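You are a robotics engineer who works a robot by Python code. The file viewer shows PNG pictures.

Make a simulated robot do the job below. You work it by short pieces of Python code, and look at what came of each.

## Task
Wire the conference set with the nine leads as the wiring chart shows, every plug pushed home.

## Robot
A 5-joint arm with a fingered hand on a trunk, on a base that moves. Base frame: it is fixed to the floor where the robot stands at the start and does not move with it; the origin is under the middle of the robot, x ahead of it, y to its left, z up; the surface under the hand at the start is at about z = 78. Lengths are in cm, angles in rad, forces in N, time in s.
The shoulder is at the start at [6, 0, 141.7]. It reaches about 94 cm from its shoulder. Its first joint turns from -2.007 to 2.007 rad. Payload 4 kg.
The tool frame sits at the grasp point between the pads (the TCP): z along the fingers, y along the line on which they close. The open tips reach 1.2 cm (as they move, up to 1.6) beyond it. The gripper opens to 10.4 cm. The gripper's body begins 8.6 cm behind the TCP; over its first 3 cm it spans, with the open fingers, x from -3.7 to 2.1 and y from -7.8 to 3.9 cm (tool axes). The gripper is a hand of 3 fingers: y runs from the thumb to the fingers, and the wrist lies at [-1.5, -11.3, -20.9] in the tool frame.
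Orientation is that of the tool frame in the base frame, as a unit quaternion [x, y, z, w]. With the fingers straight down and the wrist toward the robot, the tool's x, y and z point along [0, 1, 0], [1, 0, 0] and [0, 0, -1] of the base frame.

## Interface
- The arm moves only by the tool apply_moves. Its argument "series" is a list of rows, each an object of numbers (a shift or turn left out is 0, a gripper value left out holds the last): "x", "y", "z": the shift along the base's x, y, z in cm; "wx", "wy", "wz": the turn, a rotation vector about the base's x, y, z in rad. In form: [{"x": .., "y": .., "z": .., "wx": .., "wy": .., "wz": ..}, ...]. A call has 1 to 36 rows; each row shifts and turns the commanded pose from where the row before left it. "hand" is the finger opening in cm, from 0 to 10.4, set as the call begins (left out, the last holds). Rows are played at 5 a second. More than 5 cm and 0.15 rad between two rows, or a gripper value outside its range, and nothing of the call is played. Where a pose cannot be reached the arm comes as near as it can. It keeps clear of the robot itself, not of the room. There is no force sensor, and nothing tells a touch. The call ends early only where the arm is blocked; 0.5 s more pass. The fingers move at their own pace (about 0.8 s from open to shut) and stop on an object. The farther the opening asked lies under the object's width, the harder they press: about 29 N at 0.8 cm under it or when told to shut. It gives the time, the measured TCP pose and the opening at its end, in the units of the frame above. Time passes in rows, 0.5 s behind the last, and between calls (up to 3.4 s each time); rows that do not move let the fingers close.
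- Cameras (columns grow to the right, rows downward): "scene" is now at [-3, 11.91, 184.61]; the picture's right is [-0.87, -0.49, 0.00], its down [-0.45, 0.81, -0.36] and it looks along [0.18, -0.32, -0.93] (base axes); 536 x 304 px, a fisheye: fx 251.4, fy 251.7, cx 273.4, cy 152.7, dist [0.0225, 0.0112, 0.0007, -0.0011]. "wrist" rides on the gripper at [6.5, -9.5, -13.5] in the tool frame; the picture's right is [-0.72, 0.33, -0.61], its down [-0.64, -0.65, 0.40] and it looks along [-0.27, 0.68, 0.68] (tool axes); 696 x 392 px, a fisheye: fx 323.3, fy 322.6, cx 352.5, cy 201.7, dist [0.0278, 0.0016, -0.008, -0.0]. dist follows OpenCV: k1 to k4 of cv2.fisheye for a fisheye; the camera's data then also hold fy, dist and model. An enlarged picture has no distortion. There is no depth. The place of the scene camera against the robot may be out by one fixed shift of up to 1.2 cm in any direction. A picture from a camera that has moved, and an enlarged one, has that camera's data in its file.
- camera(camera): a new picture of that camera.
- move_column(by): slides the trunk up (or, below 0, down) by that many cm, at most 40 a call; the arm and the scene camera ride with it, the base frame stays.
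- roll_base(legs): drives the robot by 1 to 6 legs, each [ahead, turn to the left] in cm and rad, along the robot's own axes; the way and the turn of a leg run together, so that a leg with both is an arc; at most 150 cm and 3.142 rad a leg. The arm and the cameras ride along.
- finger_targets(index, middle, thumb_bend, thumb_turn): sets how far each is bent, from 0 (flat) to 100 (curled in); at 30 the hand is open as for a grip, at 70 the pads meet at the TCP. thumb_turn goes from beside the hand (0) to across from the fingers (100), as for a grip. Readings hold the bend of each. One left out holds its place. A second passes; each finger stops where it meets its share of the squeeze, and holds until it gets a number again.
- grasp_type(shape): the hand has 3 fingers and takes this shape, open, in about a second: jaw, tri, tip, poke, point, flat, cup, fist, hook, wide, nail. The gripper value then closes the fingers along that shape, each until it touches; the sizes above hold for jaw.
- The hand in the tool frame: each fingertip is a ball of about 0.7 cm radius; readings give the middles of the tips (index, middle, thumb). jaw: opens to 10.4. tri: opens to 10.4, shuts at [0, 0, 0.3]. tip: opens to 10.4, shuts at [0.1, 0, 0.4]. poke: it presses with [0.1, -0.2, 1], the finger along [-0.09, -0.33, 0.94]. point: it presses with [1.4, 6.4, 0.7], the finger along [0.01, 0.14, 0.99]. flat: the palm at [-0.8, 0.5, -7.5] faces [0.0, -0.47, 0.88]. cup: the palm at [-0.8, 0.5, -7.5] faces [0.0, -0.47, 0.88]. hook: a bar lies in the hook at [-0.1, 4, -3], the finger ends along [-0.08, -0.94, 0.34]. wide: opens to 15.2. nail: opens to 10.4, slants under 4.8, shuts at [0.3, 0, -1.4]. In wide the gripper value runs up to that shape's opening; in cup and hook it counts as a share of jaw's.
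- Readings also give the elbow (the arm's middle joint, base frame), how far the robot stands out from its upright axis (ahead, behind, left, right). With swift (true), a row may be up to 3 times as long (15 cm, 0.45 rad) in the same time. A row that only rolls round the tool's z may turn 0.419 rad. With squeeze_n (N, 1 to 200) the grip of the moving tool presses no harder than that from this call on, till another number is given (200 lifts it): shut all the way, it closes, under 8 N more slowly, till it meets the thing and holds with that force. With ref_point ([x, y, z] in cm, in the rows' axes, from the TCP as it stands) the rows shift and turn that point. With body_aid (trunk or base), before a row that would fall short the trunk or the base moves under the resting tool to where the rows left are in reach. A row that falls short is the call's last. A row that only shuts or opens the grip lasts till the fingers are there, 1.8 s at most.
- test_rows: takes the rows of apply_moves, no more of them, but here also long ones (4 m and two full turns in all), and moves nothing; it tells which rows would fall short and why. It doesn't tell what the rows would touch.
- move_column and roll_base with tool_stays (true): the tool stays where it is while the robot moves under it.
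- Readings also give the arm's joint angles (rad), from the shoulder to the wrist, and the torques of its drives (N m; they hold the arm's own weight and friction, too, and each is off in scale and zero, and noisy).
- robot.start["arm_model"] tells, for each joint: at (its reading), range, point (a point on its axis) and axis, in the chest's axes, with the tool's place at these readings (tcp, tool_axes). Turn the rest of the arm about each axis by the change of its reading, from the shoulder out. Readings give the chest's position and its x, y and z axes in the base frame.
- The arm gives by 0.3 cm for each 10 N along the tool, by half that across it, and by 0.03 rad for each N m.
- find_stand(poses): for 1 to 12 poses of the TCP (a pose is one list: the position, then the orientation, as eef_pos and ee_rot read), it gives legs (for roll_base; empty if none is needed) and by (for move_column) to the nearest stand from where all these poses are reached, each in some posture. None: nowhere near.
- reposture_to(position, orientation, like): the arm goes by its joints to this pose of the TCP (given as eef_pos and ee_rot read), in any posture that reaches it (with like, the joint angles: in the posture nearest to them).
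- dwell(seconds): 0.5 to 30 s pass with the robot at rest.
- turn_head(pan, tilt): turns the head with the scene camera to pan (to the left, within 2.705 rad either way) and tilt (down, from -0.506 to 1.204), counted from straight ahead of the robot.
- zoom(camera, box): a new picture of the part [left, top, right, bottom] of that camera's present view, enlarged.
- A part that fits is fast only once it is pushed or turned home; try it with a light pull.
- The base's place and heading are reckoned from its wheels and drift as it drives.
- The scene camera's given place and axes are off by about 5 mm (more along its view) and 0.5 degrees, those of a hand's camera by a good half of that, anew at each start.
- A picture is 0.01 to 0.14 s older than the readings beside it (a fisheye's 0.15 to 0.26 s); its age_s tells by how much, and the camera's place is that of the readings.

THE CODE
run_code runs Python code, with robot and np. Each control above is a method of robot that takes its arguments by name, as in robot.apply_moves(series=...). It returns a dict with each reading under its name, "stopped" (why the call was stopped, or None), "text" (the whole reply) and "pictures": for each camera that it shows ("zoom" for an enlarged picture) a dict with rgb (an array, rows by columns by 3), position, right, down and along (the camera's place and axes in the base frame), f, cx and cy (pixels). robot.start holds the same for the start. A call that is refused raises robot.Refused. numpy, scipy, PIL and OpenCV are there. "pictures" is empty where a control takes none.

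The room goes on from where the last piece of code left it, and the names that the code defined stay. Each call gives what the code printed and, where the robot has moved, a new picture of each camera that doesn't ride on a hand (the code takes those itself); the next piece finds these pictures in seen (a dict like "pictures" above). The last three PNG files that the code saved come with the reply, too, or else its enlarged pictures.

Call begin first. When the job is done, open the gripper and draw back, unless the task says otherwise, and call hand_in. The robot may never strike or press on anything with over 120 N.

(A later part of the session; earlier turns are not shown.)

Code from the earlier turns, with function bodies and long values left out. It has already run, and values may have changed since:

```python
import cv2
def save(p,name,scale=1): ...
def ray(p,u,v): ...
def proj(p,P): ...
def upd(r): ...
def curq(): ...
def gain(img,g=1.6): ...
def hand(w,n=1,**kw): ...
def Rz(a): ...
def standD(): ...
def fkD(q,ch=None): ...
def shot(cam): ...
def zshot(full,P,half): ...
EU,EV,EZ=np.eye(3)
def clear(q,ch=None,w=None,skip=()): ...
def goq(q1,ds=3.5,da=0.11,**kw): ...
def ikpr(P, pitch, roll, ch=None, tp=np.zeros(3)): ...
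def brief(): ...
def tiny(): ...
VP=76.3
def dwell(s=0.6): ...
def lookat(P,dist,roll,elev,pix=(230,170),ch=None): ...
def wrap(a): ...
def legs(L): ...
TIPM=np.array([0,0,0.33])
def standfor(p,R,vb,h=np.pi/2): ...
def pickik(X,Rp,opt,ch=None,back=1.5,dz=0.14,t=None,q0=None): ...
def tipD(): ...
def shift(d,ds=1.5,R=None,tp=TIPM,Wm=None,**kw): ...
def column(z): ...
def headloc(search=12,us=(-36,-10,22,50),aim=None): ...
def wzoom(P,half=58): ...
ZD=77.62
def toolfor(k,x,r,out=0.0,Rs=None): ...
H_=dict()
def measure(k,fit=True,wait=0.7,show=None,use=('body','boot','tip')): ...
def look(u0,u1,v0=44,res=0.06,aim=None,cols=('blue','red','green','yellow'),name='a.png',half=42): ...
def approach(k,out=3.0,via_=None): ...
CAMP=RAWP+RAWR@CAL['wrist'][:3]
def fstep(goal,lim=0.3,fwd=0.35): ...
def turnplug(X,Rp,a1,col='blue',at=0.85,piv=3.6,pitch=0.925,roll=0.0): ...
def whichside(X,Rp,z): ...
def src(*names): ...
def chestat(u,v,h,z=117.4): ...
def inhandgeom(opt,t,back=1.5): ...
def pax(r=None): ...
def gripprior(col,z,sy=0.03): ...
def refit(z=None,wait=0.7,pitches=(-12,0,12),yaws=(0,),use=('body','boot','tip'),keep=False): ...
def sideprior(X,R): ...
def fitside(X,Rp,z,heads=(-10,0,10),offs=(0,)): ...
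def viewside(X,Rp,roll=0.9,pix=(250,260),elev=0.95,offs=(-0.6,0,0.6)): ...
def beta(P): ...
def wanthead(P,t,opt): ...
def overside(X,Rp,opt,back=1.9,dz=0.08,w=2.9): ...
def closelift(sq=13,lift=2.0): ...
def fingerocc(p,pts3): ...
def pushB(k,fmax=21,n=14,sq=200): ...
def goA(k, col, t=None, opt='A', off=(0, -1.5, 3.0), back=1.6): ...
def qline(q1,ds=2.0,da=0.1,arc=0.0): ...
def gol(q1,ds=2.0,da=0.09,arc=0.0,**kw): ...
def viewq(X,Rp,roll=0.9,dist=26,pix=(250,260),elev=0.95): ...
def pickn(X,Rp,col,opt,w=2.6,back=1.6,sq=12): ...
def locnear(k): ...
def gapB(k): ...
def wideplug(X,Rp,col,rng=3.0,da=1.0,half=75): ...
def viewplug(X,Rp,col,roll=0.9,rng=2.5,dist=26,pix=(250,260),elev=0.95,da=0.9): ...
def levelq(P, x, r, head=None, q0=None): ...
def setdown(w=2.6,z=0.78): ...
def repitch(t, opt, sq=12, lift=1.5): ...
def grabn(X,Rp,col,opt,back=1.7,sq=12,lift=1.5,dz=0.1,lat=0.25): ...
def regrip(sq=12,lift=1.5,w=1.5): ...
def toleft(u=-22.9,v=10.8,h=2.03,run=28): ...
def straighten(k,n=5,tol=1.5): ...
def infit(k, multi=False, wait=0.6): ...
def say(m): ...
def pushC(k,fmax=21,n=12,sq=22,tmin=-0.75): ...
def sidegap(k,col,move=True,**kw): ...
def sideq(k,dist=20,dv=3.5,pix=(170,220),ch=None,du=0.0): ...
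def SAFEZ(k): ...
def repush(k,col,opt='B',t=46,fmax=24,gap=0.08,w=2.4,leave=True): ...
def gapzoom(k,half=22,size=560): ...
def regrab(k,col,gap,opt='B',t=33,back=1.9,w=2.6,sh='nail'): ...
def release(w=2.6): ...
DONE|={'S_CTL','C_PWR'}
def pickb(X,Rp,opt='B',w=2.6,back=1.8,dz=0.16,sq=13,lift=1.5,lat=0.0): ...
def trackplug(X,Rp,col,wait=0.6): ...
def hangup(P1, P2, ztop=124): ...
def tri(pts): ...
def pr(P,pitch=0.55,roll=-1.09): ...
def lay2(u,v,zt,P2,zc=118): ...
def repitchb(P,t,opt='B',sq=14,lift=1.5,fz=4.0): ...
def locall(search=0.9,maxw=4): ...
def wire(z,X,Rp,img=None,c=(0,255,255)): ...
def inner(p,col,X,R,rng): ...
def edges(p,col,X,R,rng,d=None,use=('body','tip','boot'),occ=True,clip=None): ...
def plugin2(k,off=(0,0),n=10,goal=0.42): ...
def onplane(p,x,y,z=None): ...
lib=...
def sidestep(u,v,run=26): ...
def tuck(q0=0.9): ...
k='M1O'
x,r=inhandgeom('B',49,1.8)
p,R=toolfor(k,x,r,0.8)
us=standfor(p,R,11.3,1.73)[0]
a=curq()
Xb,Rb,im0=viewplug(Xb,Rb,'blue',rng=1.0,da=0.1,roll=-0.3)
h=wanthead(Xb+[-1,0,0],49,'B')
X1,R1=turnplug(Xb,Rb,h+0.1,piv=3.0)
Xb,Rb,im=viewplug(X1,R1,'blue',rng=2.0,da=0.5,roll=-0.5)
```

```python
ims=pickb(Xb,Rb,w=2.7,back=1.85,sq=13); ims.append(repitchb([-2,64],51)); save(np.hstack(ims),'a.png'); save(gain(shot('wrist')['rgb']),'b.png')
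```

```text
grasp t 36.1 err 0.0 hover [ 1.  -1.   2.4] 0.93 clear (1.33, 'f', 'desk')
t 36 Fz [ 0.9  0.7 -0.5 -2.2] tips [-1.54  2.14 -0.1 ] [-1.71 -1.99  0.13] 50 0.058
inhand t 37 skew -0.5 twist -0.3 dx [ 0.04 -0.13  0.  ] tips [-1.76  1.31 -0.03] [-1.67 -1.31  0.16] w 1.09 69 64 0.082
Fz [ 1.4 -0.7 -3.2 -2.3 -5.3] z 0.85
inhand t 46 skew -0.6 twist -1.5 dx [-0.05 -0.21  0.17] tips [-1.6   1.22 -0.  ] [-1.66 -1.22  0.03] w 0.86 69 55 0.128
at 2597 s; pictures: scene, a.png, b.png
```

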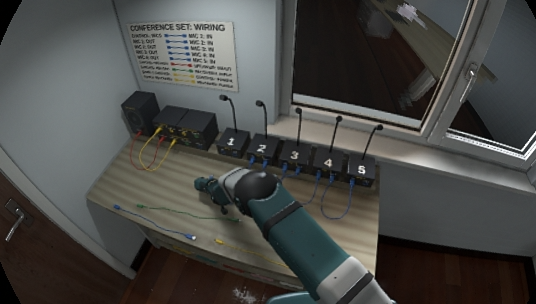

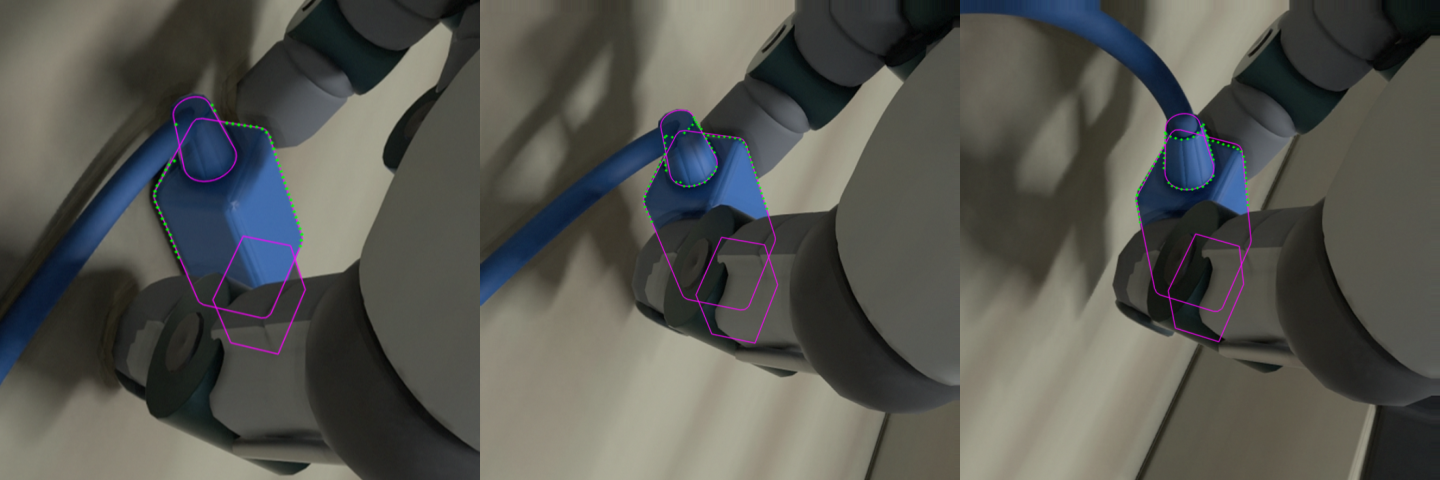

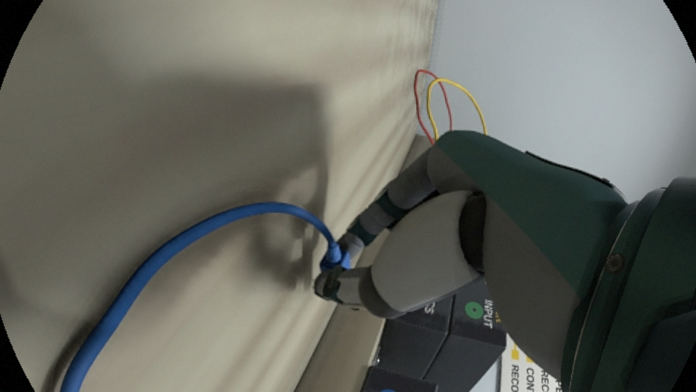

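```python
approach(k,3.0); im=refit(pitches=(-4,0,4,8)); H_['r0']=H_['r'].copy(); m=measure(k,use=('body','boot')); m=plugin2(k); print(m.get('fail')); save(np.hstack([im,m['im0'],m['im']]),'a.png')
```

```text
inhand t 46 skew -0.1 twist -1.3 dx [-0.   -0.    0.04] tips [-1.59  1.24 -0.05] [-1.57 -1.27  0.23] w 0.92 67 56 0.135
M1O du 0.12 dz -0.07 depth -1.74 gap 3.10 | yaw -0.4 pitch 0.3 roll 1.0 | slip [ 0.05 -0.02  0.01] n 69 0.112 loc 16 0.03 [ 0.02 -0.17 -0.1 ] w 0.92
M1O
   du depth dz yaw pitch F
   (0.06, -0.32, 0.07, -0.0, 0.0, 0.0, 0.0, 0.0)
   (0.06, -0.05, 0.03, -1.0, 0.0, 0.5, -0.6, 0.5)
   (-0.01, 0.06, 0.01, -0.0, 1.0, 0.1, 0.1, -0.1)
   (0.02, 0.22, 0.06, -1.0, 2.0, 1.0, 1.4, 0.2)
   (-0.04, 0.41, -0.0, -1.0, 2.0, 0.9, 3.0, 0.6)
   (-0.04, 0.46, -0.07, -1.0, 0.0, 1.0, 4.3, 0.3)
None
at 2616 s; pictures: scene, a.png
```

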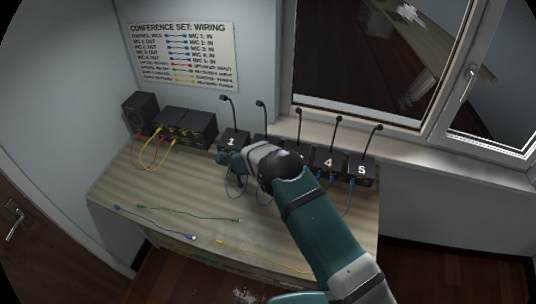

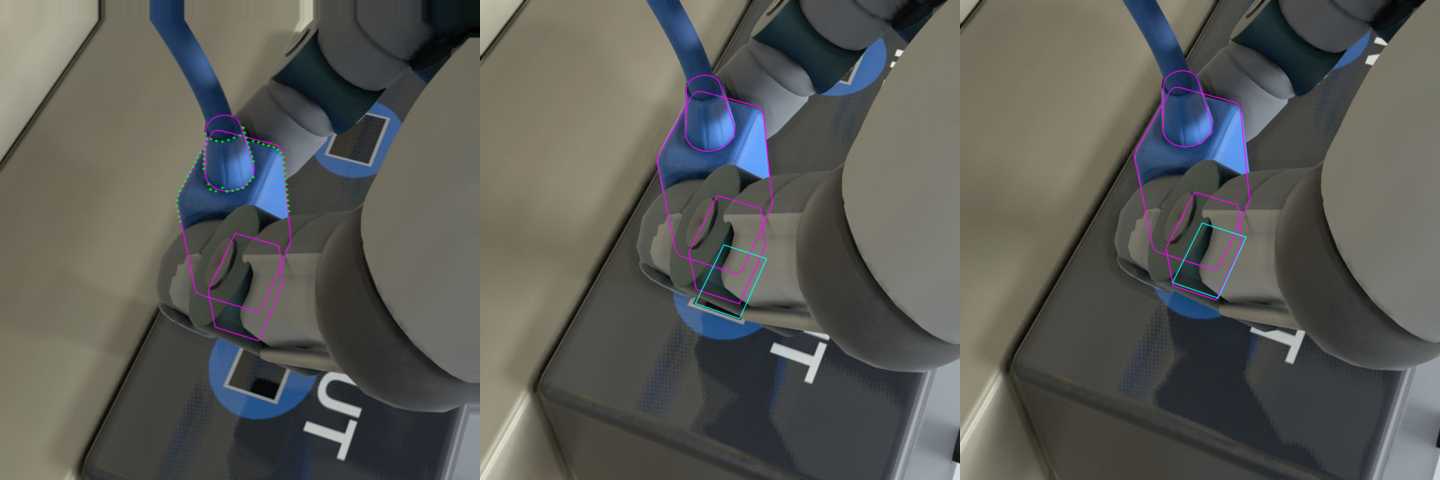

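```python
m=pushC(k,fmax=22,sq=200,tmin=-0.95); save(m['im'],'a.png')
```

```text
push
   (0.87, -1.73, -2.0, 2.0, 1.2, 4.2, 0.6, 0.92)
   (0.63, -1.75, -3.0, 1.0, -0.3, 6.5, -0.1, 0.78)
   (0.54, -1.71, -2.0, 0.0, 1.4, 9.2, 0.5, 0.78)
   (0.42, -1.66, -2.0, 0.0, 2.0, 12.3, 0.8, 0.79)
   (0.12, -1.7, -2.0, 0.0, 3.2, 12.0, 0.6, 0.79)
   (-0.01, -1.64, -0.0, 1.0, 3.3, 14.5, -0.7, 0.79)
at 2624 s; pictures: scene, a.png
```

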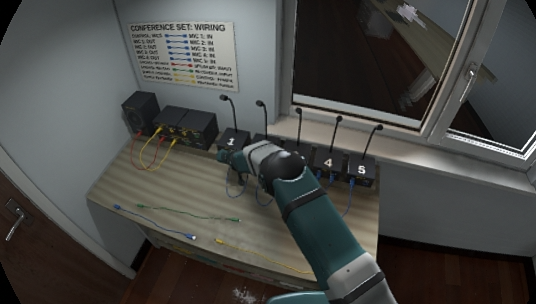

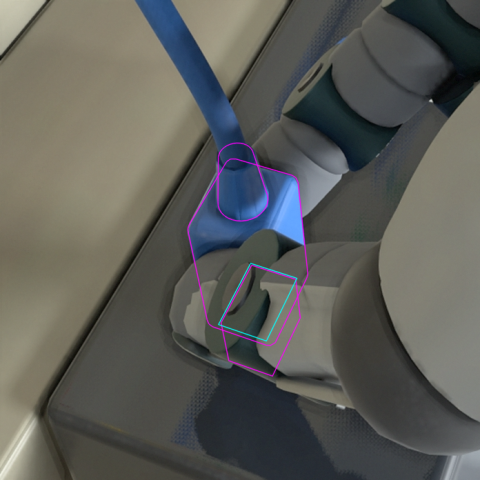

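```python
fstep([0,19,0]); m=infit(k); say(m); release(); DONE.add(k); dwell(0.5); save(gain(shot('wrist')['rgb']),'a.png')
tuck(0.3); column(124); toleft(-19.5,4.5,run=24); brief()
```

```text
gap 0.03 ang [-0.   0.5] pinch [-0.03 -1.6   0.01] F [ 0.5 18.  -1.8] 68 57 w 0.8
headloc (18.3, 7.6, -3.5, 0.0, 0.05) 73 73 0.05 moved [-0.759  0.39  -0.047] stand [ 21.046 -13.774  -2.936]
headloc (17.0, 5.1, 4.0, -0.4, -0.04) 61 61 0.05 moved [-0.705  0.341  0.039] stand [ -9.353 -16.323   2.034]
headloc (15.2, 1.4, 0.0, -0.4, 0.0) 48 48 0.06 moved [-0.314  0.42   0.   ] stand [-19.416   4.211   2.023]
t 2669.4 tcp [ 11.58  48.17 103.64] q [ 1.201  0.459  2.306 -0.517 -0.007] w 2.55 stand [-19.416   4.211   2.023] z 124.36
at 2669 s; pictures: scene, a.png
```

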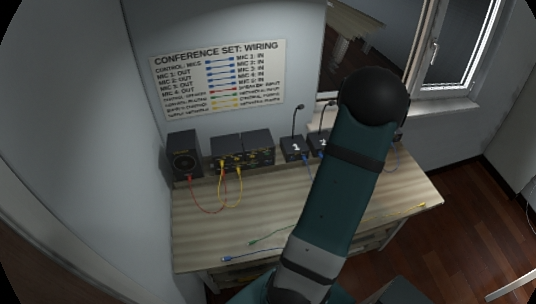

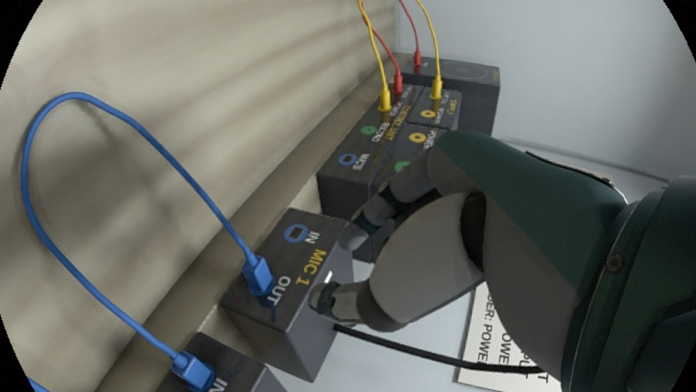

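```python
column(130); Xa=np.array([2.0,37.9,ZD+.6]); Ra=Rz(0.0); gol(ikpr([0,42,90],1.0,-0.3,tp=TIPM))
q=lookat(Xa-Ra[:,0],26,-0.3,0.95,pix=(250,260)); print(q.round(2),clear(q),fkD(q)[0].round(1))
Xa,Ra,im=viewplug(Xa,Ra,'blue',rng=1.5,da=0.2,roll=-0.3); save(im,'a.png'); q,e,tt,w=pickik(Xa,Ra,'B',back=1.85); print(q.round(2),e,tt,w); p,R=fkD(q); print(p+R@CAMP)
```

```text
[ 1.18  1.11  2.44 -1.15 -0.3 ] (9.35, 'tip', 'desk') [ 0.8 35.7 88. ]
plug [ 2.27 37.57 78.23] heading 0.2 seed 0.94 106 98 0.067
[ 1.08  1.47  2.18 -1.34 -0.83] 6.4820408135362e-13 33.357960515355494 [0. 0. 0.]
[-12.754  27.804  86.548]
at 2676 s; pictures: scene, a.png
```

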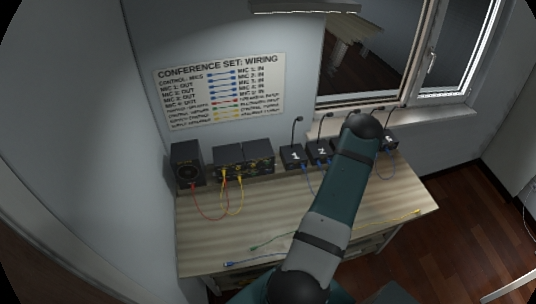

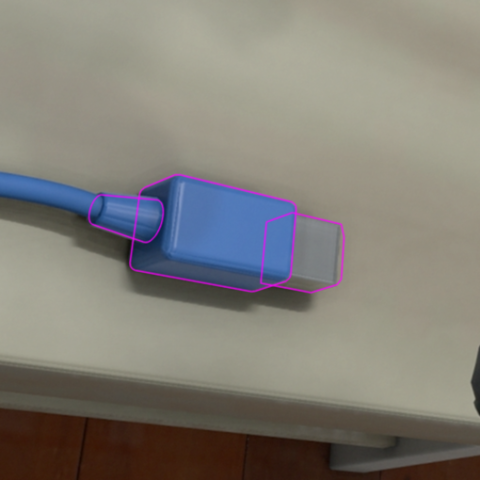

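```python
shift([0,3,3]); legs([[3,0]]); headloc(search=2); Xa,Ra,im=viewplug(Xa,Ra,'blue',rng=1.0,da=0.1,roll=-0.3); ims=pickb(Xa,Ra,w=2.6,back=1.85,sq=16); save(np.hstack(ims),'a.png'); brief()
```

```text
headloc (16.7, 0, 0.0, -0.2, 0.0) 58 58 0.04 moved [-0.068  0.015 -0.   ] stand [-20.674   7.001   2.023]
plug [ 2.31 37.44 78.24] heading 0.2 seed 0.95 105 98 0.058
grasp t 40.2 err 0.0 hover [ 1.  -1.   2.4] 0.93 clear (1.26, 'f', 'desk')
t 40 Fz [-0.2 -1.4 -2.8] tips [-1.68  2.07  0.16] [-1.66 -2.03  0.29] 55 0.086
inhand t 40 skew -0.1 twist -0.6 dx [-0.13 -0.24  0.06] tips [-1.5   1.32  0.06] [-1.58 -1.31  0.25] w 0.82 74 69 0.126
t 2698.0 tcp [ 0.18 37.81 80.25] q [ 1.145  1.492  2.227 -1.494 -0.949] w 0.82 stand [-20.674   7.001   2.023] z 130.5
at 2698 s; pictures: scene, a.png
```

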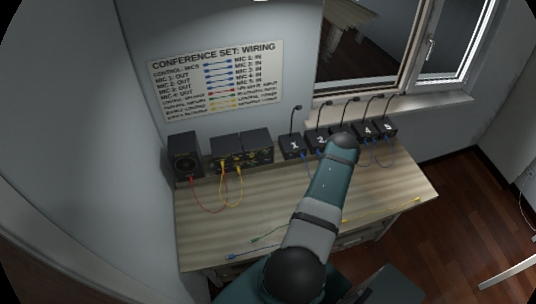

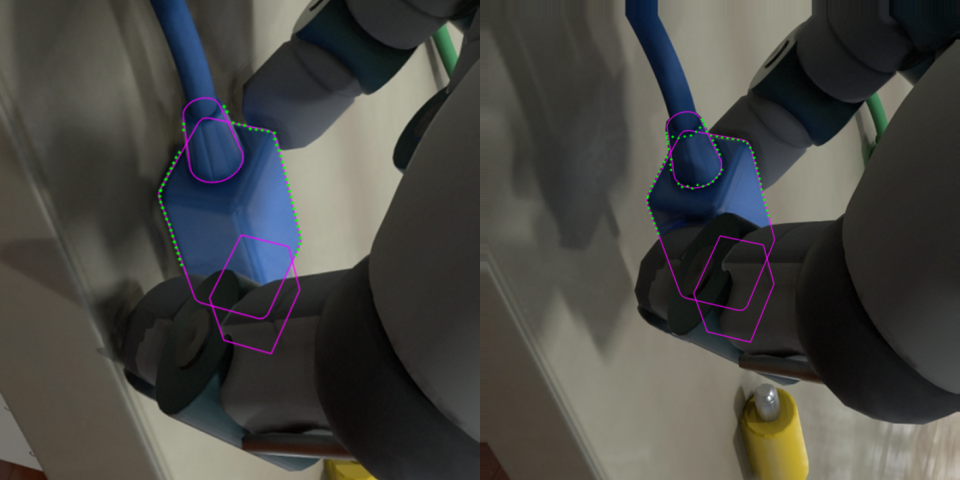

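```python
shift([0,7,5],ds=1.0); hangup([2,51],[2,54]); dwell(2); im=refit(pitches=(-5,5)); save(im,'a.png'); save(gain(shot('wrist')['rgb']),'b.png'); brief()
```

```text
inhand t 43 skew -1.6 twist 0.8 dx [-0.06 -0.03 -0.07] tips [-1.54  1.27 -0.  ] [-1.51 -1.27  0.14] w 0.77 74 66 0.107
t 2718.9 tcp [  1.71  53.73 124.13] q [ 0.955  0.634  2.529 -1.098 -2.948] w 0.77 stand [-20.767   7.067   2.023] z 143.29
at 2719 s; pictures: scene, a.png, b.png
```

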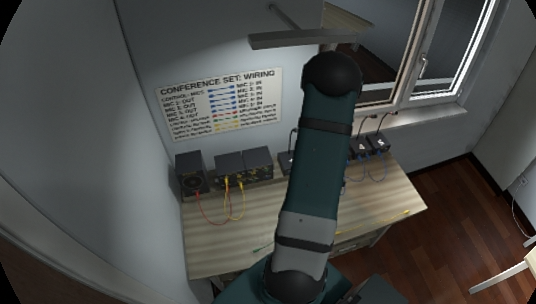

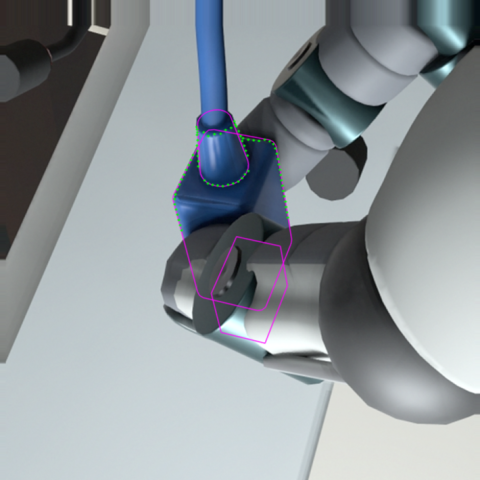

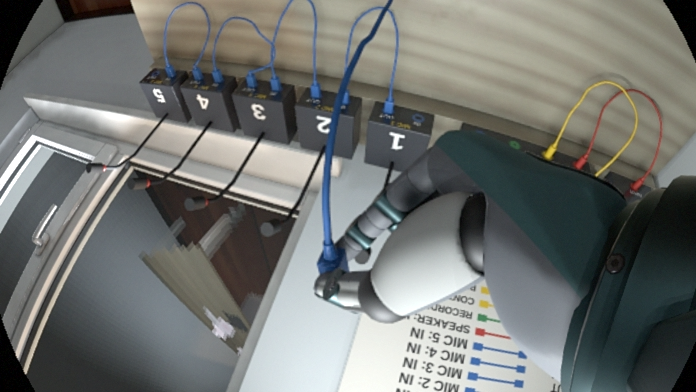

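```python
k='M1I'; x,r=inhandgeom('B',48,1.6); p,R=toolfor(k,x,r,0.8); us=standfor(p,R,11.4)[0]; print(us)
legs([[-16,0]]); s=standD(); h=np.arctan2(-1.5-s[1],us-s[0])
a=curq(); a[0]=0.3; legs([[0,-0.6]]); goq(a,da=0.05); legs([[0,-0.6]]); a[0]=-0.5; goq(a,da=0.05); legs([[0,wrap(h-standD()[2])]]); a[0]=-0.9; goq(a,da=0.05)
legs([[38,0]]); headloc(aim=[30,VP,86])
s=standD(); d=np.array([us,0.0])-s[:2]; legs([[0,wrap(np.arctan2(d[1],d[0])-s[2])],[np.linalg.norm(d),0]]); legs([[0,wrap(np.pi/2-standD()[2])]])
a=curq(); a[0]=-0.9; goq(a,da=0.05); headloc(aim=[30,VP,86],us=(-10,12,32,52)); s=standD(); d=np.array([us,11.4])-s[:2]; a=np.clip(np.arctan2(d[1],d[0]),np.pi/2-0.3,np.pi/2+0.3)
legs([[0,wrap(a-s[2])],[d[1]/np.sin(a),0]]); headloc(search=4,aim=[25,VP,86],us=(-10,12,32,52)); brief(); print(standfor(p,R,standD()[1],standD()[2])); im=refit(pitches=(-8,0,8)); save(im,'a.png')
```

```text
53.39502662577632
headloc (13.7, 4.8, 1.5, -2.0, -0.05) 67 67 0.04 moved [1.764 2.15  0.045] stand [24.416 -3.343  0.102]
headloc (11.8, 6.2, -2.0, -0.8, 0.02) 31 31 0.03 moved [-0.477 -0.197 -0.029] stand [52.435 -0.171  1.539]
headloc (14.0, 2.4, 0.0, -0.0, 0.0) 37 37 0.05 moved [-0.104  0.321  0.002] stand [53.314 11.721  1.493]
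t 2762.0 tcp [ 19.81  52.1  124.01] q [-0.901  0.639  2.527 -1.101 -2.95 ] w 0.9 stand [53.314 11.721  1.493] z 143.27
(np.float64(52.620476070029916), np.float64(58.98316387248492), np.float64(100.4373051010586))
inhand t 46 skew -2.3 twist -0.4 dx [ 0.12 -0.02 -0.21] tips [-1.7   1.28  0.12] [-1.54 -1.24  0.31] w 0.89 69 62 0.102
at 2766 s; pictures: scene, a.png
```

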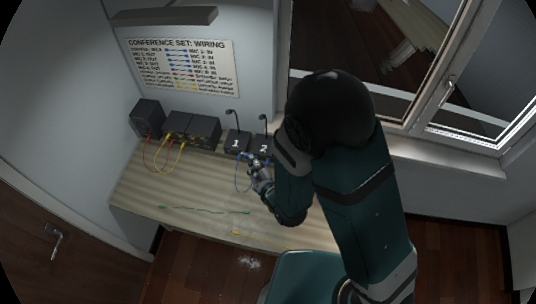

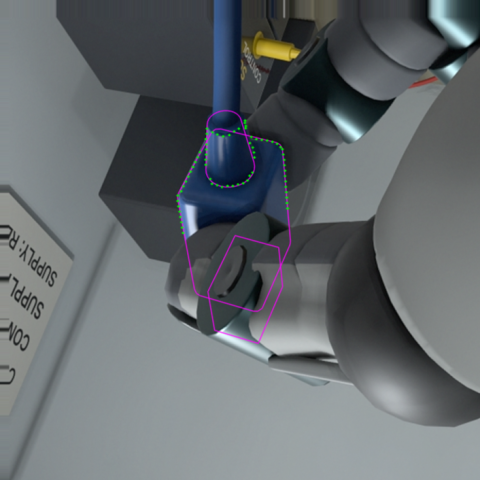

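```python
gol(ikpr([0,58,124],0.5,-2.95,tp=TIPM),ds=1.2,da=0.04); upd(robot.move_column(by=-4.0,tool_stays=True)); gol(pr([-8,64,122.5]),ds=1.0,da=0.06); dwell(4); im=refit(pitches=(-21,-14,-7,0))
w=shot('wrist'); f=shot('scene'); P=tipD(); zs=zshot(f,[P[0],P[1]-5,84],30); save(np.hstack([cv2.resize(im,(536,536)),gain(zs['rgb'])]),'a.png'); save(gain(w['rgb']),'b.png'); z2=wzoom(np.array([P[0],P[1]-5,84.5]),30); save(gain(z2['rgb']),'c.png')
print([(proj(z2,[P[0],P[1]-5,85.5]+e)-proj(z2,[P[0],P[1]-5,85.5])).round(0) for e in (EU,EV,EZ)])
```

```text
inhand t 40 skew -2.1 twist 0.7 dx [-0.04  0.01  0.25] tips [-1.64  1.22  0.07] [-1.49 -1.25  0.21] w 0.82 73 57 0.14
[array([-64.,   9.]), array([31., 42.]), array([25.,  6.])]
at 2783 s; pictures: scene, a.png, b.png, c.png
```

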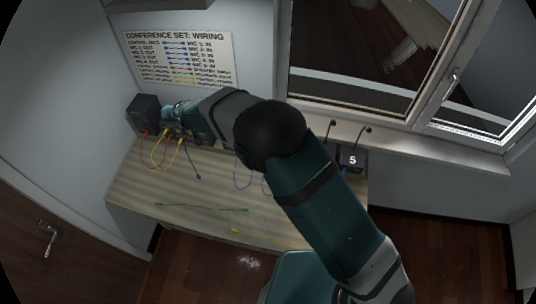

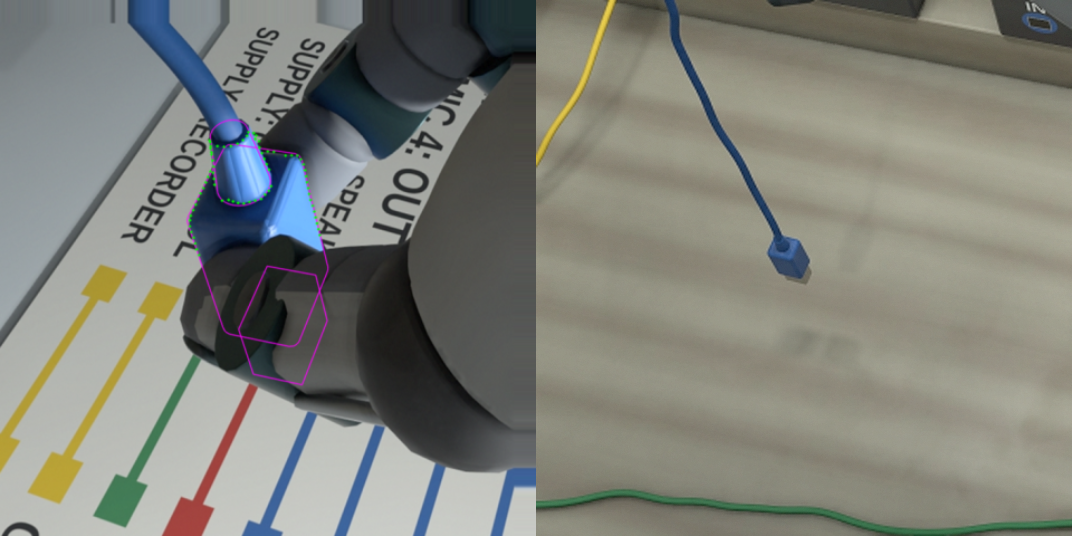

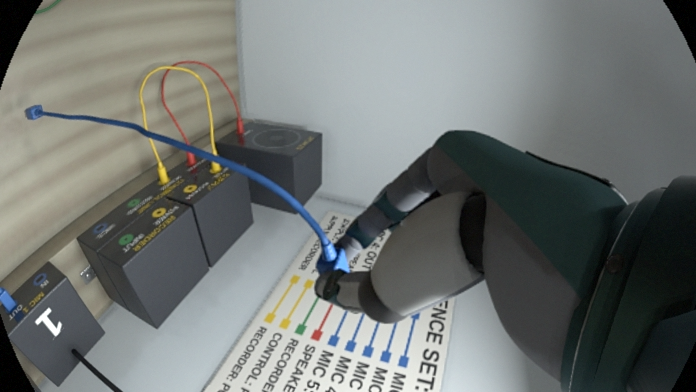

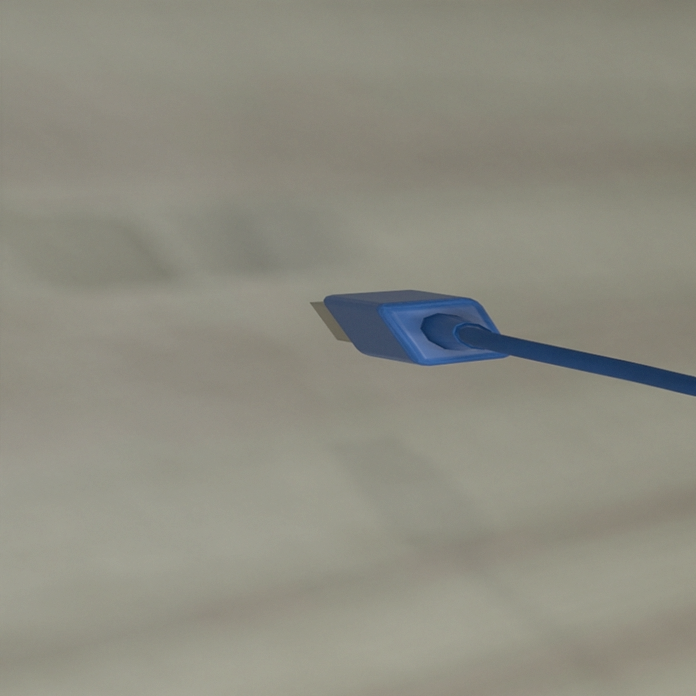

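```python
Pf=tri([(zs['position'],ray(zs,789-536,260)),(z2['position'],ray(z2,412,327))]); zt=tipD()[2]-(Pf[2]-2.7-ZD); print(Pf.round(1),zt)
lay2(-11,70,zt,[-5,60,88]); dwell(1); refit(pitches=(-6,0,6)); f=shot('scene'); save(gain(zshot(f,[-8,57,79],44)['rgb']),'b.png'); save(gain(shot('wrist')['rgb']),'c.png'); brief()
```

```text
[-8.3 57.6 86.2] 116.68837361704442
inhand t 41 skew -1.4 twist -0.2 dx [-0.02  0.03 -0.13] tips [-1.56  1.31  0.11] [-1.64 -1.22  0.19] w 0.68 75 63 0.108
t 2813.3 tcp [-4.99 59.69 87.94] q [-1.061  1.073  1.497 -0.447 -1.091] w 0.68 stand [53.341 11.603  1.493] z 118.13
at 2813 s; pictures: scene, b.png, c.png
```

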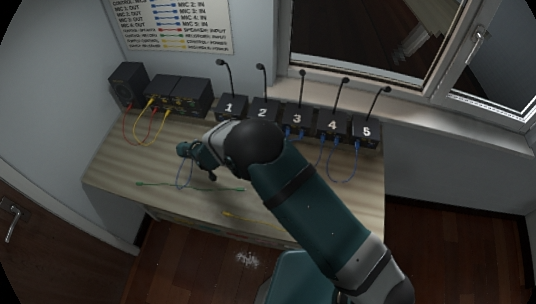

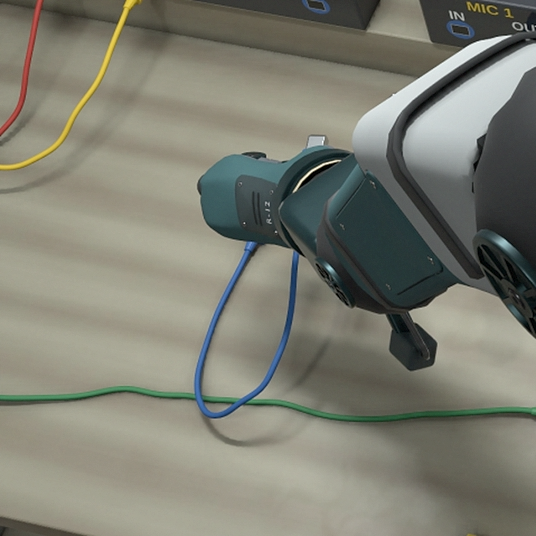

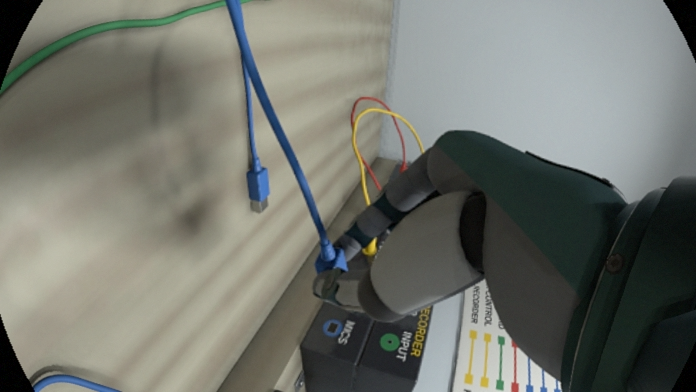

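```python
im0=repitchb([-5,65],51,fz=5.5); approach(k,3.0); im=refit(pitches=(-4,0,4)); H_['r0']=H_['r'].copy(); m=measure(k,use=('body','boot')); save(np.hstack([im0,im,m['im']]),'a.png'); save(gain(shot('wrist')['rgb']),'b.png')
```

```text
Fz [ 0.2 -2.1 -2.5 -3.4 -4.7 -7.2] z 0.9
inhand t 46 skew -0.5 twist -0.4 dx [ 0.03 -0.31  0.15] tips [-1.57  1.17  0.12] [-1.83 -1.35 -0.02] w 0.87 56 38 0.242
inhand t 50 skew -0.7 twist -1.4 dx [ 0.   -0.02  0.02] tips [-1.6   1.27 -0.02] [-1.68 -1.26  0.16] w 0.88 69 60 0.15
M1I du -0.03 dz 0.02 depth -1.96 gap 3.32 | yaw -0.1 pitch -3.8 roll 1.7 | slip [ 0.02 -0.01 -0.  ] n 69 0.116 loc 13 0.03 [ 0.04 -0.36 -0.11] w 0.88
at 2832 s; pictures: scene, a.png, b.png
```

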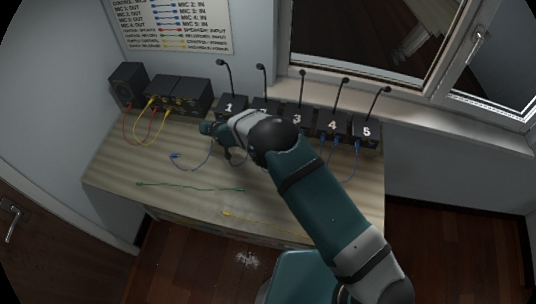

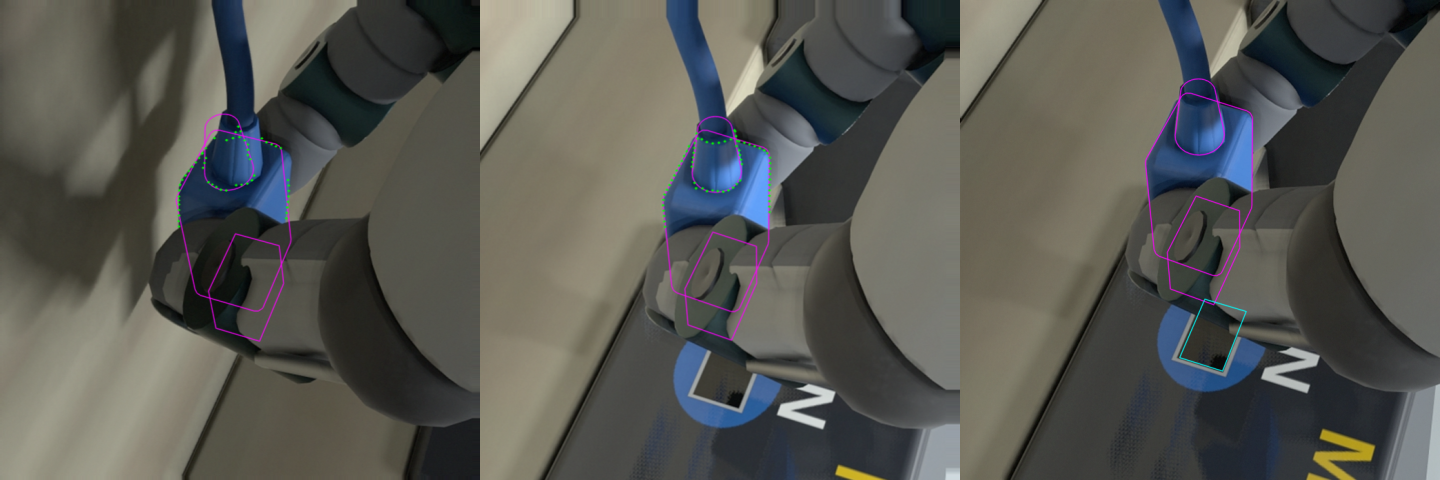

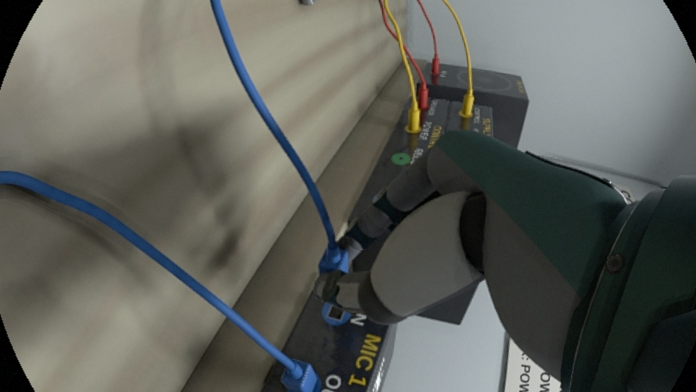

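```python
m=plugin2(k,off=(0,-0.05)); print(m.get('fail')); ims=[m['im0'],m['im']]
if not m.get('fail'): m=pushC(k,fmax=22,sq=200,tmin=-0.95); ims.append(m['im'])
save(np.hstack(ims),'a.png')
```

```text
M1I
   du depth dz yaw pitch F
   (0.02, -0.24, 0.02, 1.0, -0.0, 0.0, 0.0, 0.0)
   (0.02, 0.01, -0.02, 1.0, 0.0, 0.1, 0.1, 0.0)
   (-0.03, 0.24, 0.1, 2.0, 0.0, -0.0, 0.4, -0.3)
   (-0.02, 0.24, 0.06, 1.0, 0.0, -0.6, 0.5, -0.4)
   (-0.05, 0.21, 0.07, 0.0, 2.0, -0.6, 2.8, -0.8)
   (-0.01, 0.35, 0.08, 1.0, 4.0, -0.0, 3.1, -0.3)
   (0.03, 0.43, 0.11, 1.0, 4.0, 0.5, 6.9, -0.7)
None
 push
   (0.91, -1.53, 1.0, 3.0, 0.7, 7.0, -0.7, 0.84)
   (0.58, -1.56, -2.0, 2.0, 0.4, 7.3, 0.0, 0.64)
   (0.5, -1.53, -2.0, 1.0, 0.6, 9.9, 0.1, 0.66)
   (0.14, -1.6, -1.0, 1.0, 2.2, 8.5, -0.5, 0.66)
   (0.05, -1.46, 1.0, -1.0, 1.5, 12.7, 2.3, 0.67)
   (0.03, -1.46, 0.0, -1.0, 3.3, 16.5, 1.2, 0.63)
at 2853 s; pictures: scene, a.png
```

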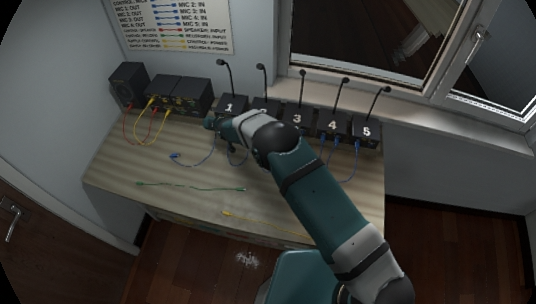

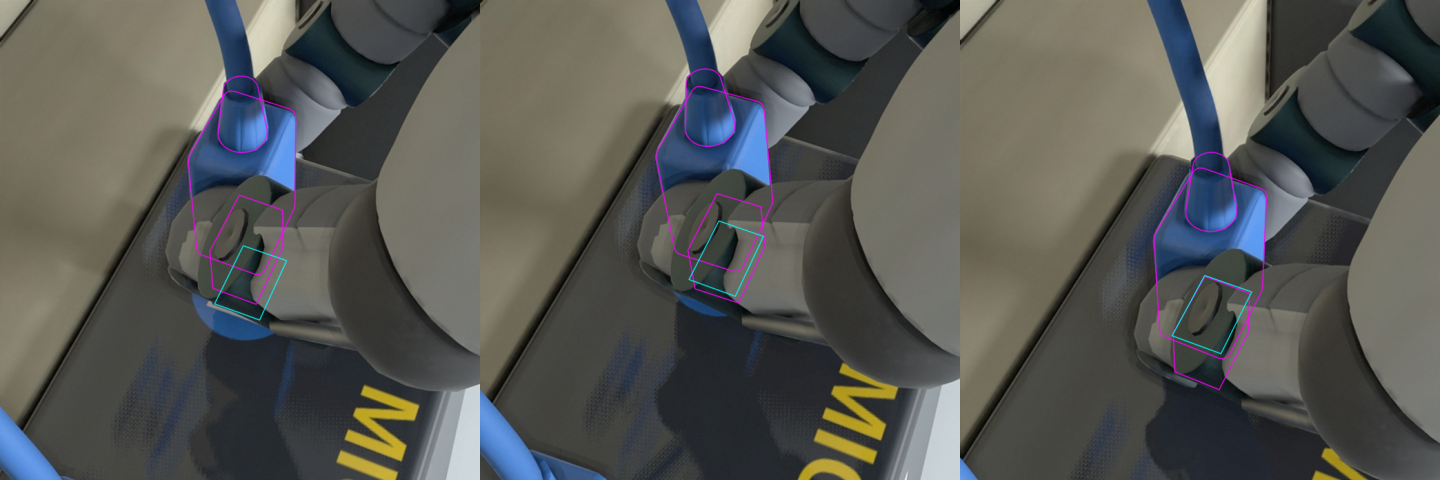

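```python
release(); DONE.add(k); k='C_MIC'; x,r=inhandgeom('B',48,1.7); p,R=toolfor(k,x,r,0.8); us=standfor(p,R,11.3,1.75)[0]; print(us); tuck(0.7); sidestep(us,11.3); print(standfor(p,R,standD()[1],standD()[2])); TV,PL=look(-45,35,34,res=0.06); brief()
```

```text
42.81192808660155
headloc (19.3, 7.1, -0.5, 0.6, 0.0) 63 63 0.04 moved [-0.076 -0.613 -0.006] stand [44.241  4.74   1.776]
headloc (19.3, 0, 0.0, 0.2, 0.0) 60 60 0.04 moved [-0.03   0.11   0.001] stand [42.669 11.294  1.776]
(np.float64(42.99985276495795), np.float64(59.60074724475676), np.float64(100.4373051010586))
blue [-17.1  58.4] 31
green [14.8 50.4] 11
green [-26.4  42.6] -171
yellow [13. 40.] 176
t 2880.0 tcp [60.86 56.66 95.18] q [ 0.695  0.396  2.44  -0.435  0.003] w 2.76 stand [42.669 11.294  1.776] z 118.22
at 2880 s; pictures: scene, a.png
```

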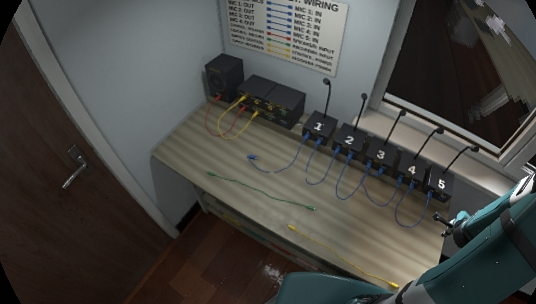

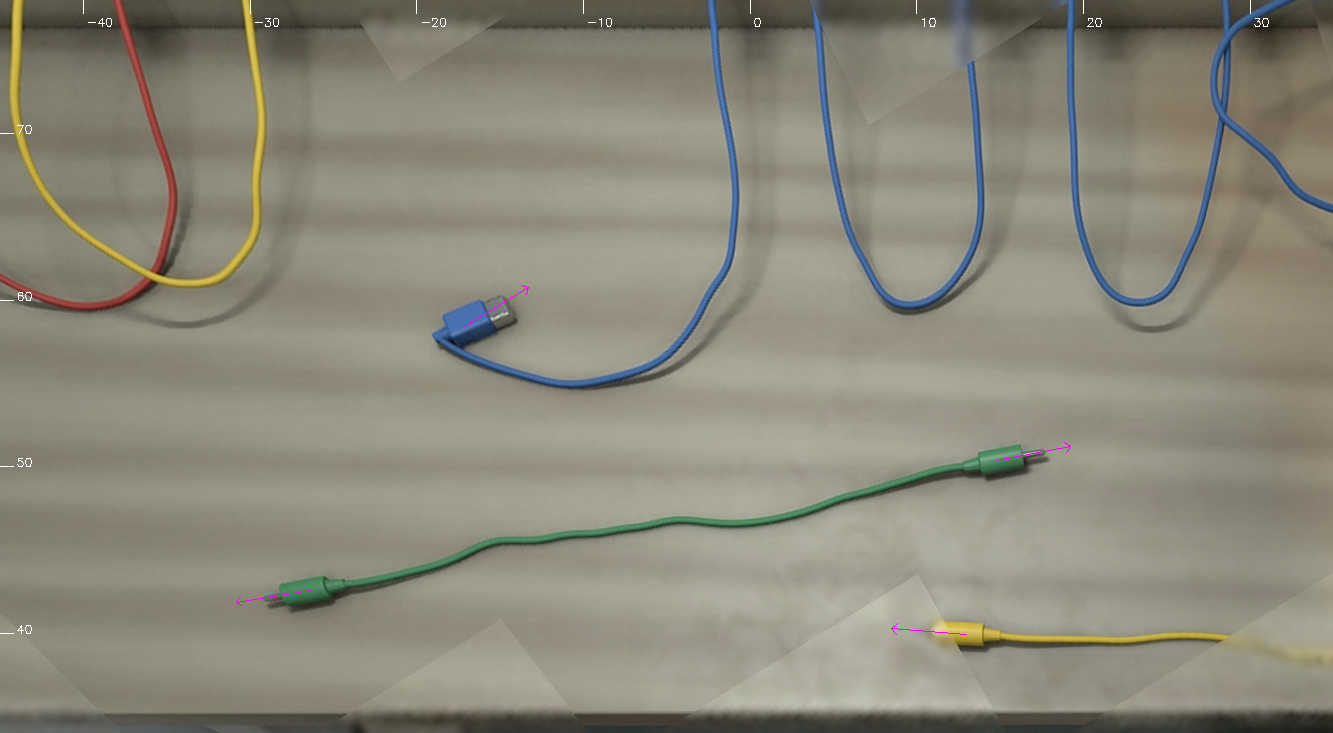

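```python
a=curq(); a[0]=-0.7; goq(a); Xb,Rb,im0=viewplug(np.array([-16,59.1,ZD+.6]),Rz(np.radians(28)),'blue',rng=1.5,da=0.3,roll=-0.3); whichside(Xb,Rb,wzoom(Xb-Rb[:,0],58))
h=wanthead(Xb+[-4,1,0],49,'B'); print(np.degrees(h)); X1,R1=turnplug(Xb,Rb,h+0.1,piv=3.2); hand(2.8)
Xb,Rb,im=viewplug(X1,Rz(h-0.25),'blue',rng=2.5,da=0.6,roll=-0.3); save(np.hstack([im0,im]),'a.png'); print(pickik(Xb,Rb,'B',back=1.8))
```

```text
plug [-15.64  59.21  78.27] heading 23.1 seed 0.92 83 80 0.062
flat 0.98 0.75 [-15.64  59.21  78.27] heading 22.9
103.0
plug [-18.09  59.93  78.24] heading 69.3 seed 0.93 104 98 0.063
(array([-0.762,  1.328,  1.042,  0.103, -0.306]), np.float64(1.0755338254288464e-12), np.float64(10.7686257987758), array([ 0., -0.,  0.]))
at 2900 s; pictures: scene, a.png
```

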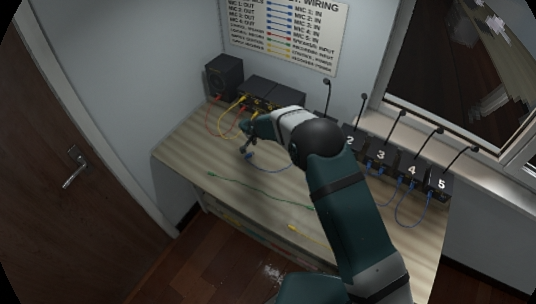

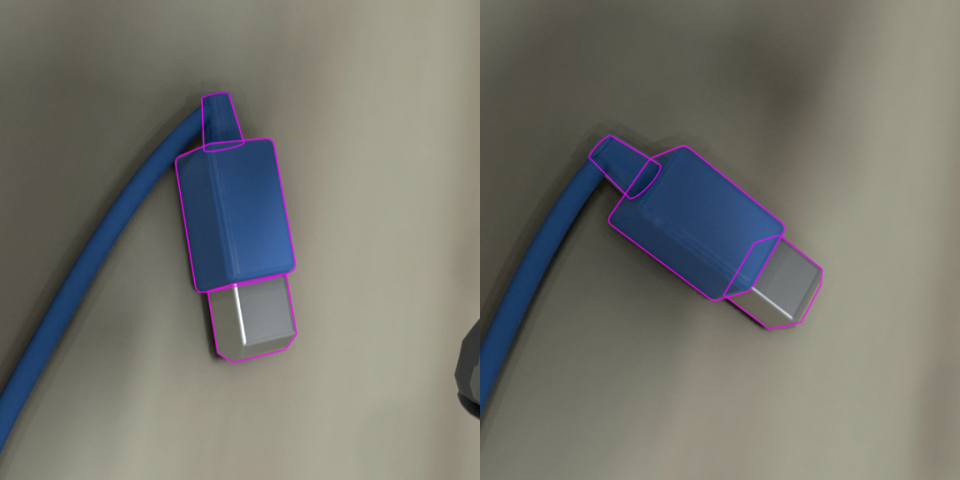

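```python
h=wanthead(Xb+[-1.5,0,0],49,'B'); X1,R1=turnplug(Xb,Rb,h+0.2,piv=2.6,at=0.7); hand(2.8)
Xb,Rb,im=viewplug(X1,Rz(h),'blue',rng=2.0,da=0.5,roll=-0.5); save(im,'a.png'); print(np.degrees(h),pickik(Xb,Rb,'B',back=1.8))
```

```text
plug [-19.6   59.53  78.19] heading 94.7 seed 0.94 102 96 0.048
103.0 (array([-0.803,  1.303,  1.209, -0.224, -0.852]), np.float64(6.401197441366099e-13), np.float64(34.52305779166325), array([ 0., -0.,  0.]))
at 2910 s; pictures: scene, a.png
```

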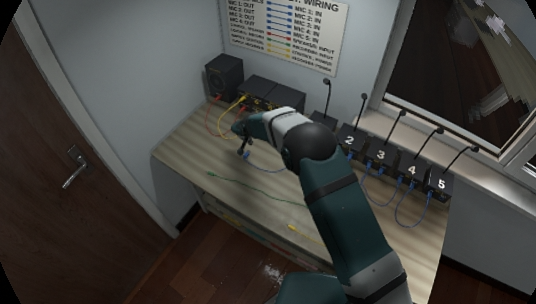

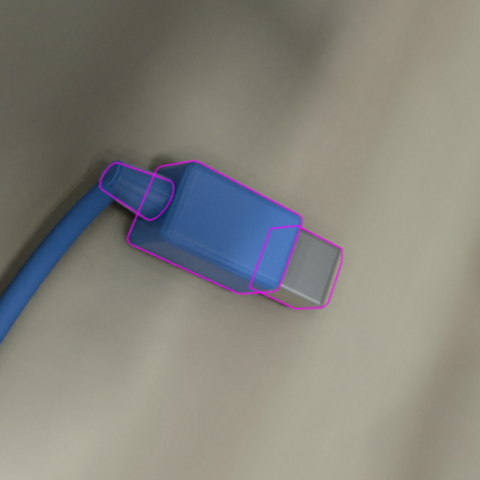

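```python
ims=pickb(Xb,Rb,w=2.7,back=1.9,sq=13); ims.append(repitchb([-16,64],52,fz=5)); approach(k,3.0); im=refit(pitches=(-4,0,4,8)); H_['r0']=H_['r'].copy(); m=measure(k,use=('body','boot'))
save(np.hstack([ims[1],im,m['im']]),'a.png'); save(gain(shot('wrist')['rgb']),'b.png')
```

```text
grasp t 34.8 err 0.0 hover [ 1.  -1.   2.4] 0.93 clear (1.3, 'f', 'desk')
t 34 Fz [-0.5 -1.  -3.1] tips [-1.96  2.09  0.12] [-2.1 -2.1  0.3] 47 0.113
inhand t 37 skew -0.8 twist -0.0 dx [-0.27 -0.19  0.09] tips [-1.77  1.28 -0.  ] [-1.79 -1.28  0.19] w 1.52 67 55 0.067
Fz [-0.  -1.8 -2.9 -4.5 -7.8] z 0.77
inhand t 50 skew -0.6 twist -1.0 dx [ 0.1  -0.13  0.08] tips [-1.76  1.28  0.1 ] [-1.88 -1.24  0.08] w 0.86 65 54 0.113
inhand t 50 skew -0.5 twist -0.7 dx [0.03 0.02 0.  ] tips [-1.93  1.32 -0.07] [-1.92 -1.25  0.07] w 1.0 66 52 0.13
C_MIC du 0.11 dz -0.07 depth -1.75 gap 3.10 | yaw 1.2 pitch -0.4 roll 0.8 | slip [ 0.01 -0.    0.  ] n 65 0.121 loc 9 0.02 [-0.09 -0.23  0.06] w 1.0
at 2943 s; pictures: scene, a.png, b.png
```

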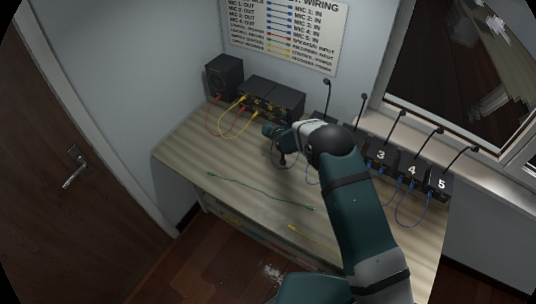

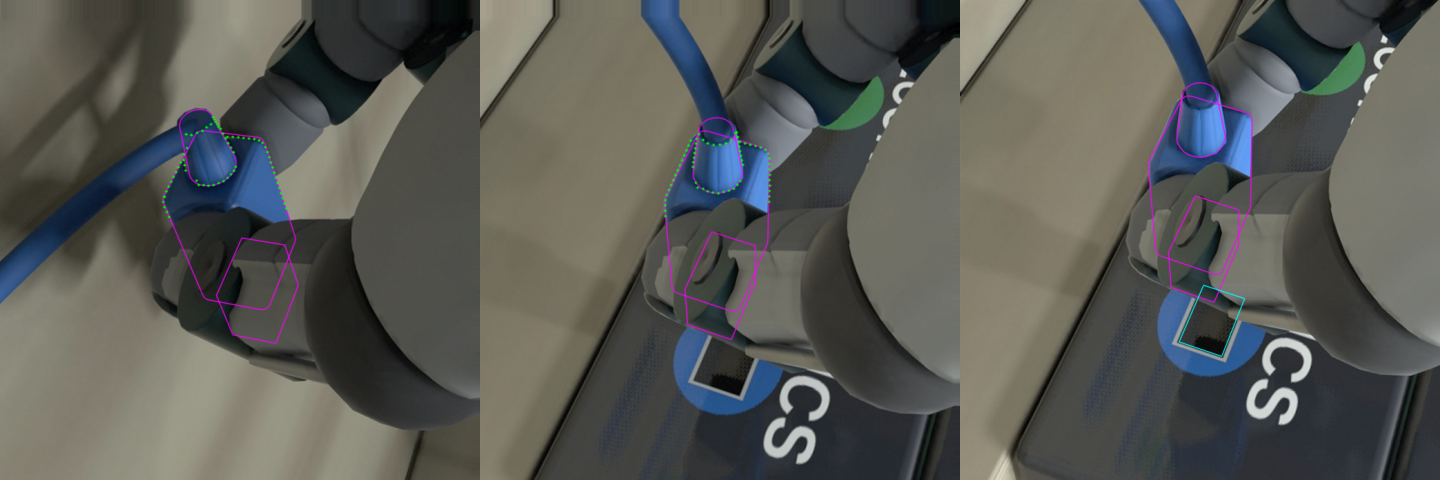

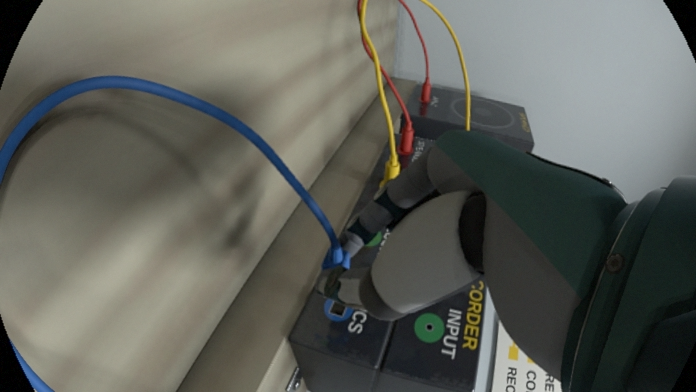

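```python
m=plugin2(k,off=(0,-0.03)); print(m.get('fail')); ims=[m['im0'],m['im']]
if not m.get('fail'): m=pushC(k,fmax=22,sq=200,tmin=-0.95); ims.append(m['im'])
save(np.hstack(ims),'a.png')
```

```text
C_MIC
   du depth dz yaw pitch F
   (-0.05, -0.26, 0.03, 1.0, -0.0, 0.0, 0.0, 0.0)
   (-0.0, -0.18, -0.11, 1.0, -0.0, 0.7, -0.7, 0.5)
   (-0.01, -0.02, 0.03, 0.0, -0.0, 0.4, -0.5, 0.4)
   (-0.07, 0.29, 0.1, 1.0, 1.0, 0.4, -0.2, 0.3)
   (0.03, 0.39, 0.06, 1.0, 0.0, -1.1, 2.8, -1.0)
   (0.0, 0.46, 0.07, 1.0, -0.0, 0.9, 2.6, 0.6)
None
 push
   (0.99, -1.83, 2.0, -1.0, 0.5, 2.8, 0.4, 0.97)
   (0.62, -1.91, -1.0, 1.0, -0.1, 3.7, 0.6, 0.9)
   (0.48, -1.94, -1.0, 0.0, 0.6, 8.0, 0.3, 0.91)
   (0.39, -1.9, -0.0, -1.0, 2.6, 10.2, 0.6, 0.88)
   (-0.01, -1.9, 0.0, -1.0, 1.1, 8.5, 0.9, 0.87)
   (-0.03, -1.87, 0.0, -0.0, 1.1, 12.2, 1.8, 0.87)
   (-0.0, -1.72, 0.0, -0.0, 0.1, 18.3, 0.3, 0.87)
at 2964 s; pictures: scene, a.png
```

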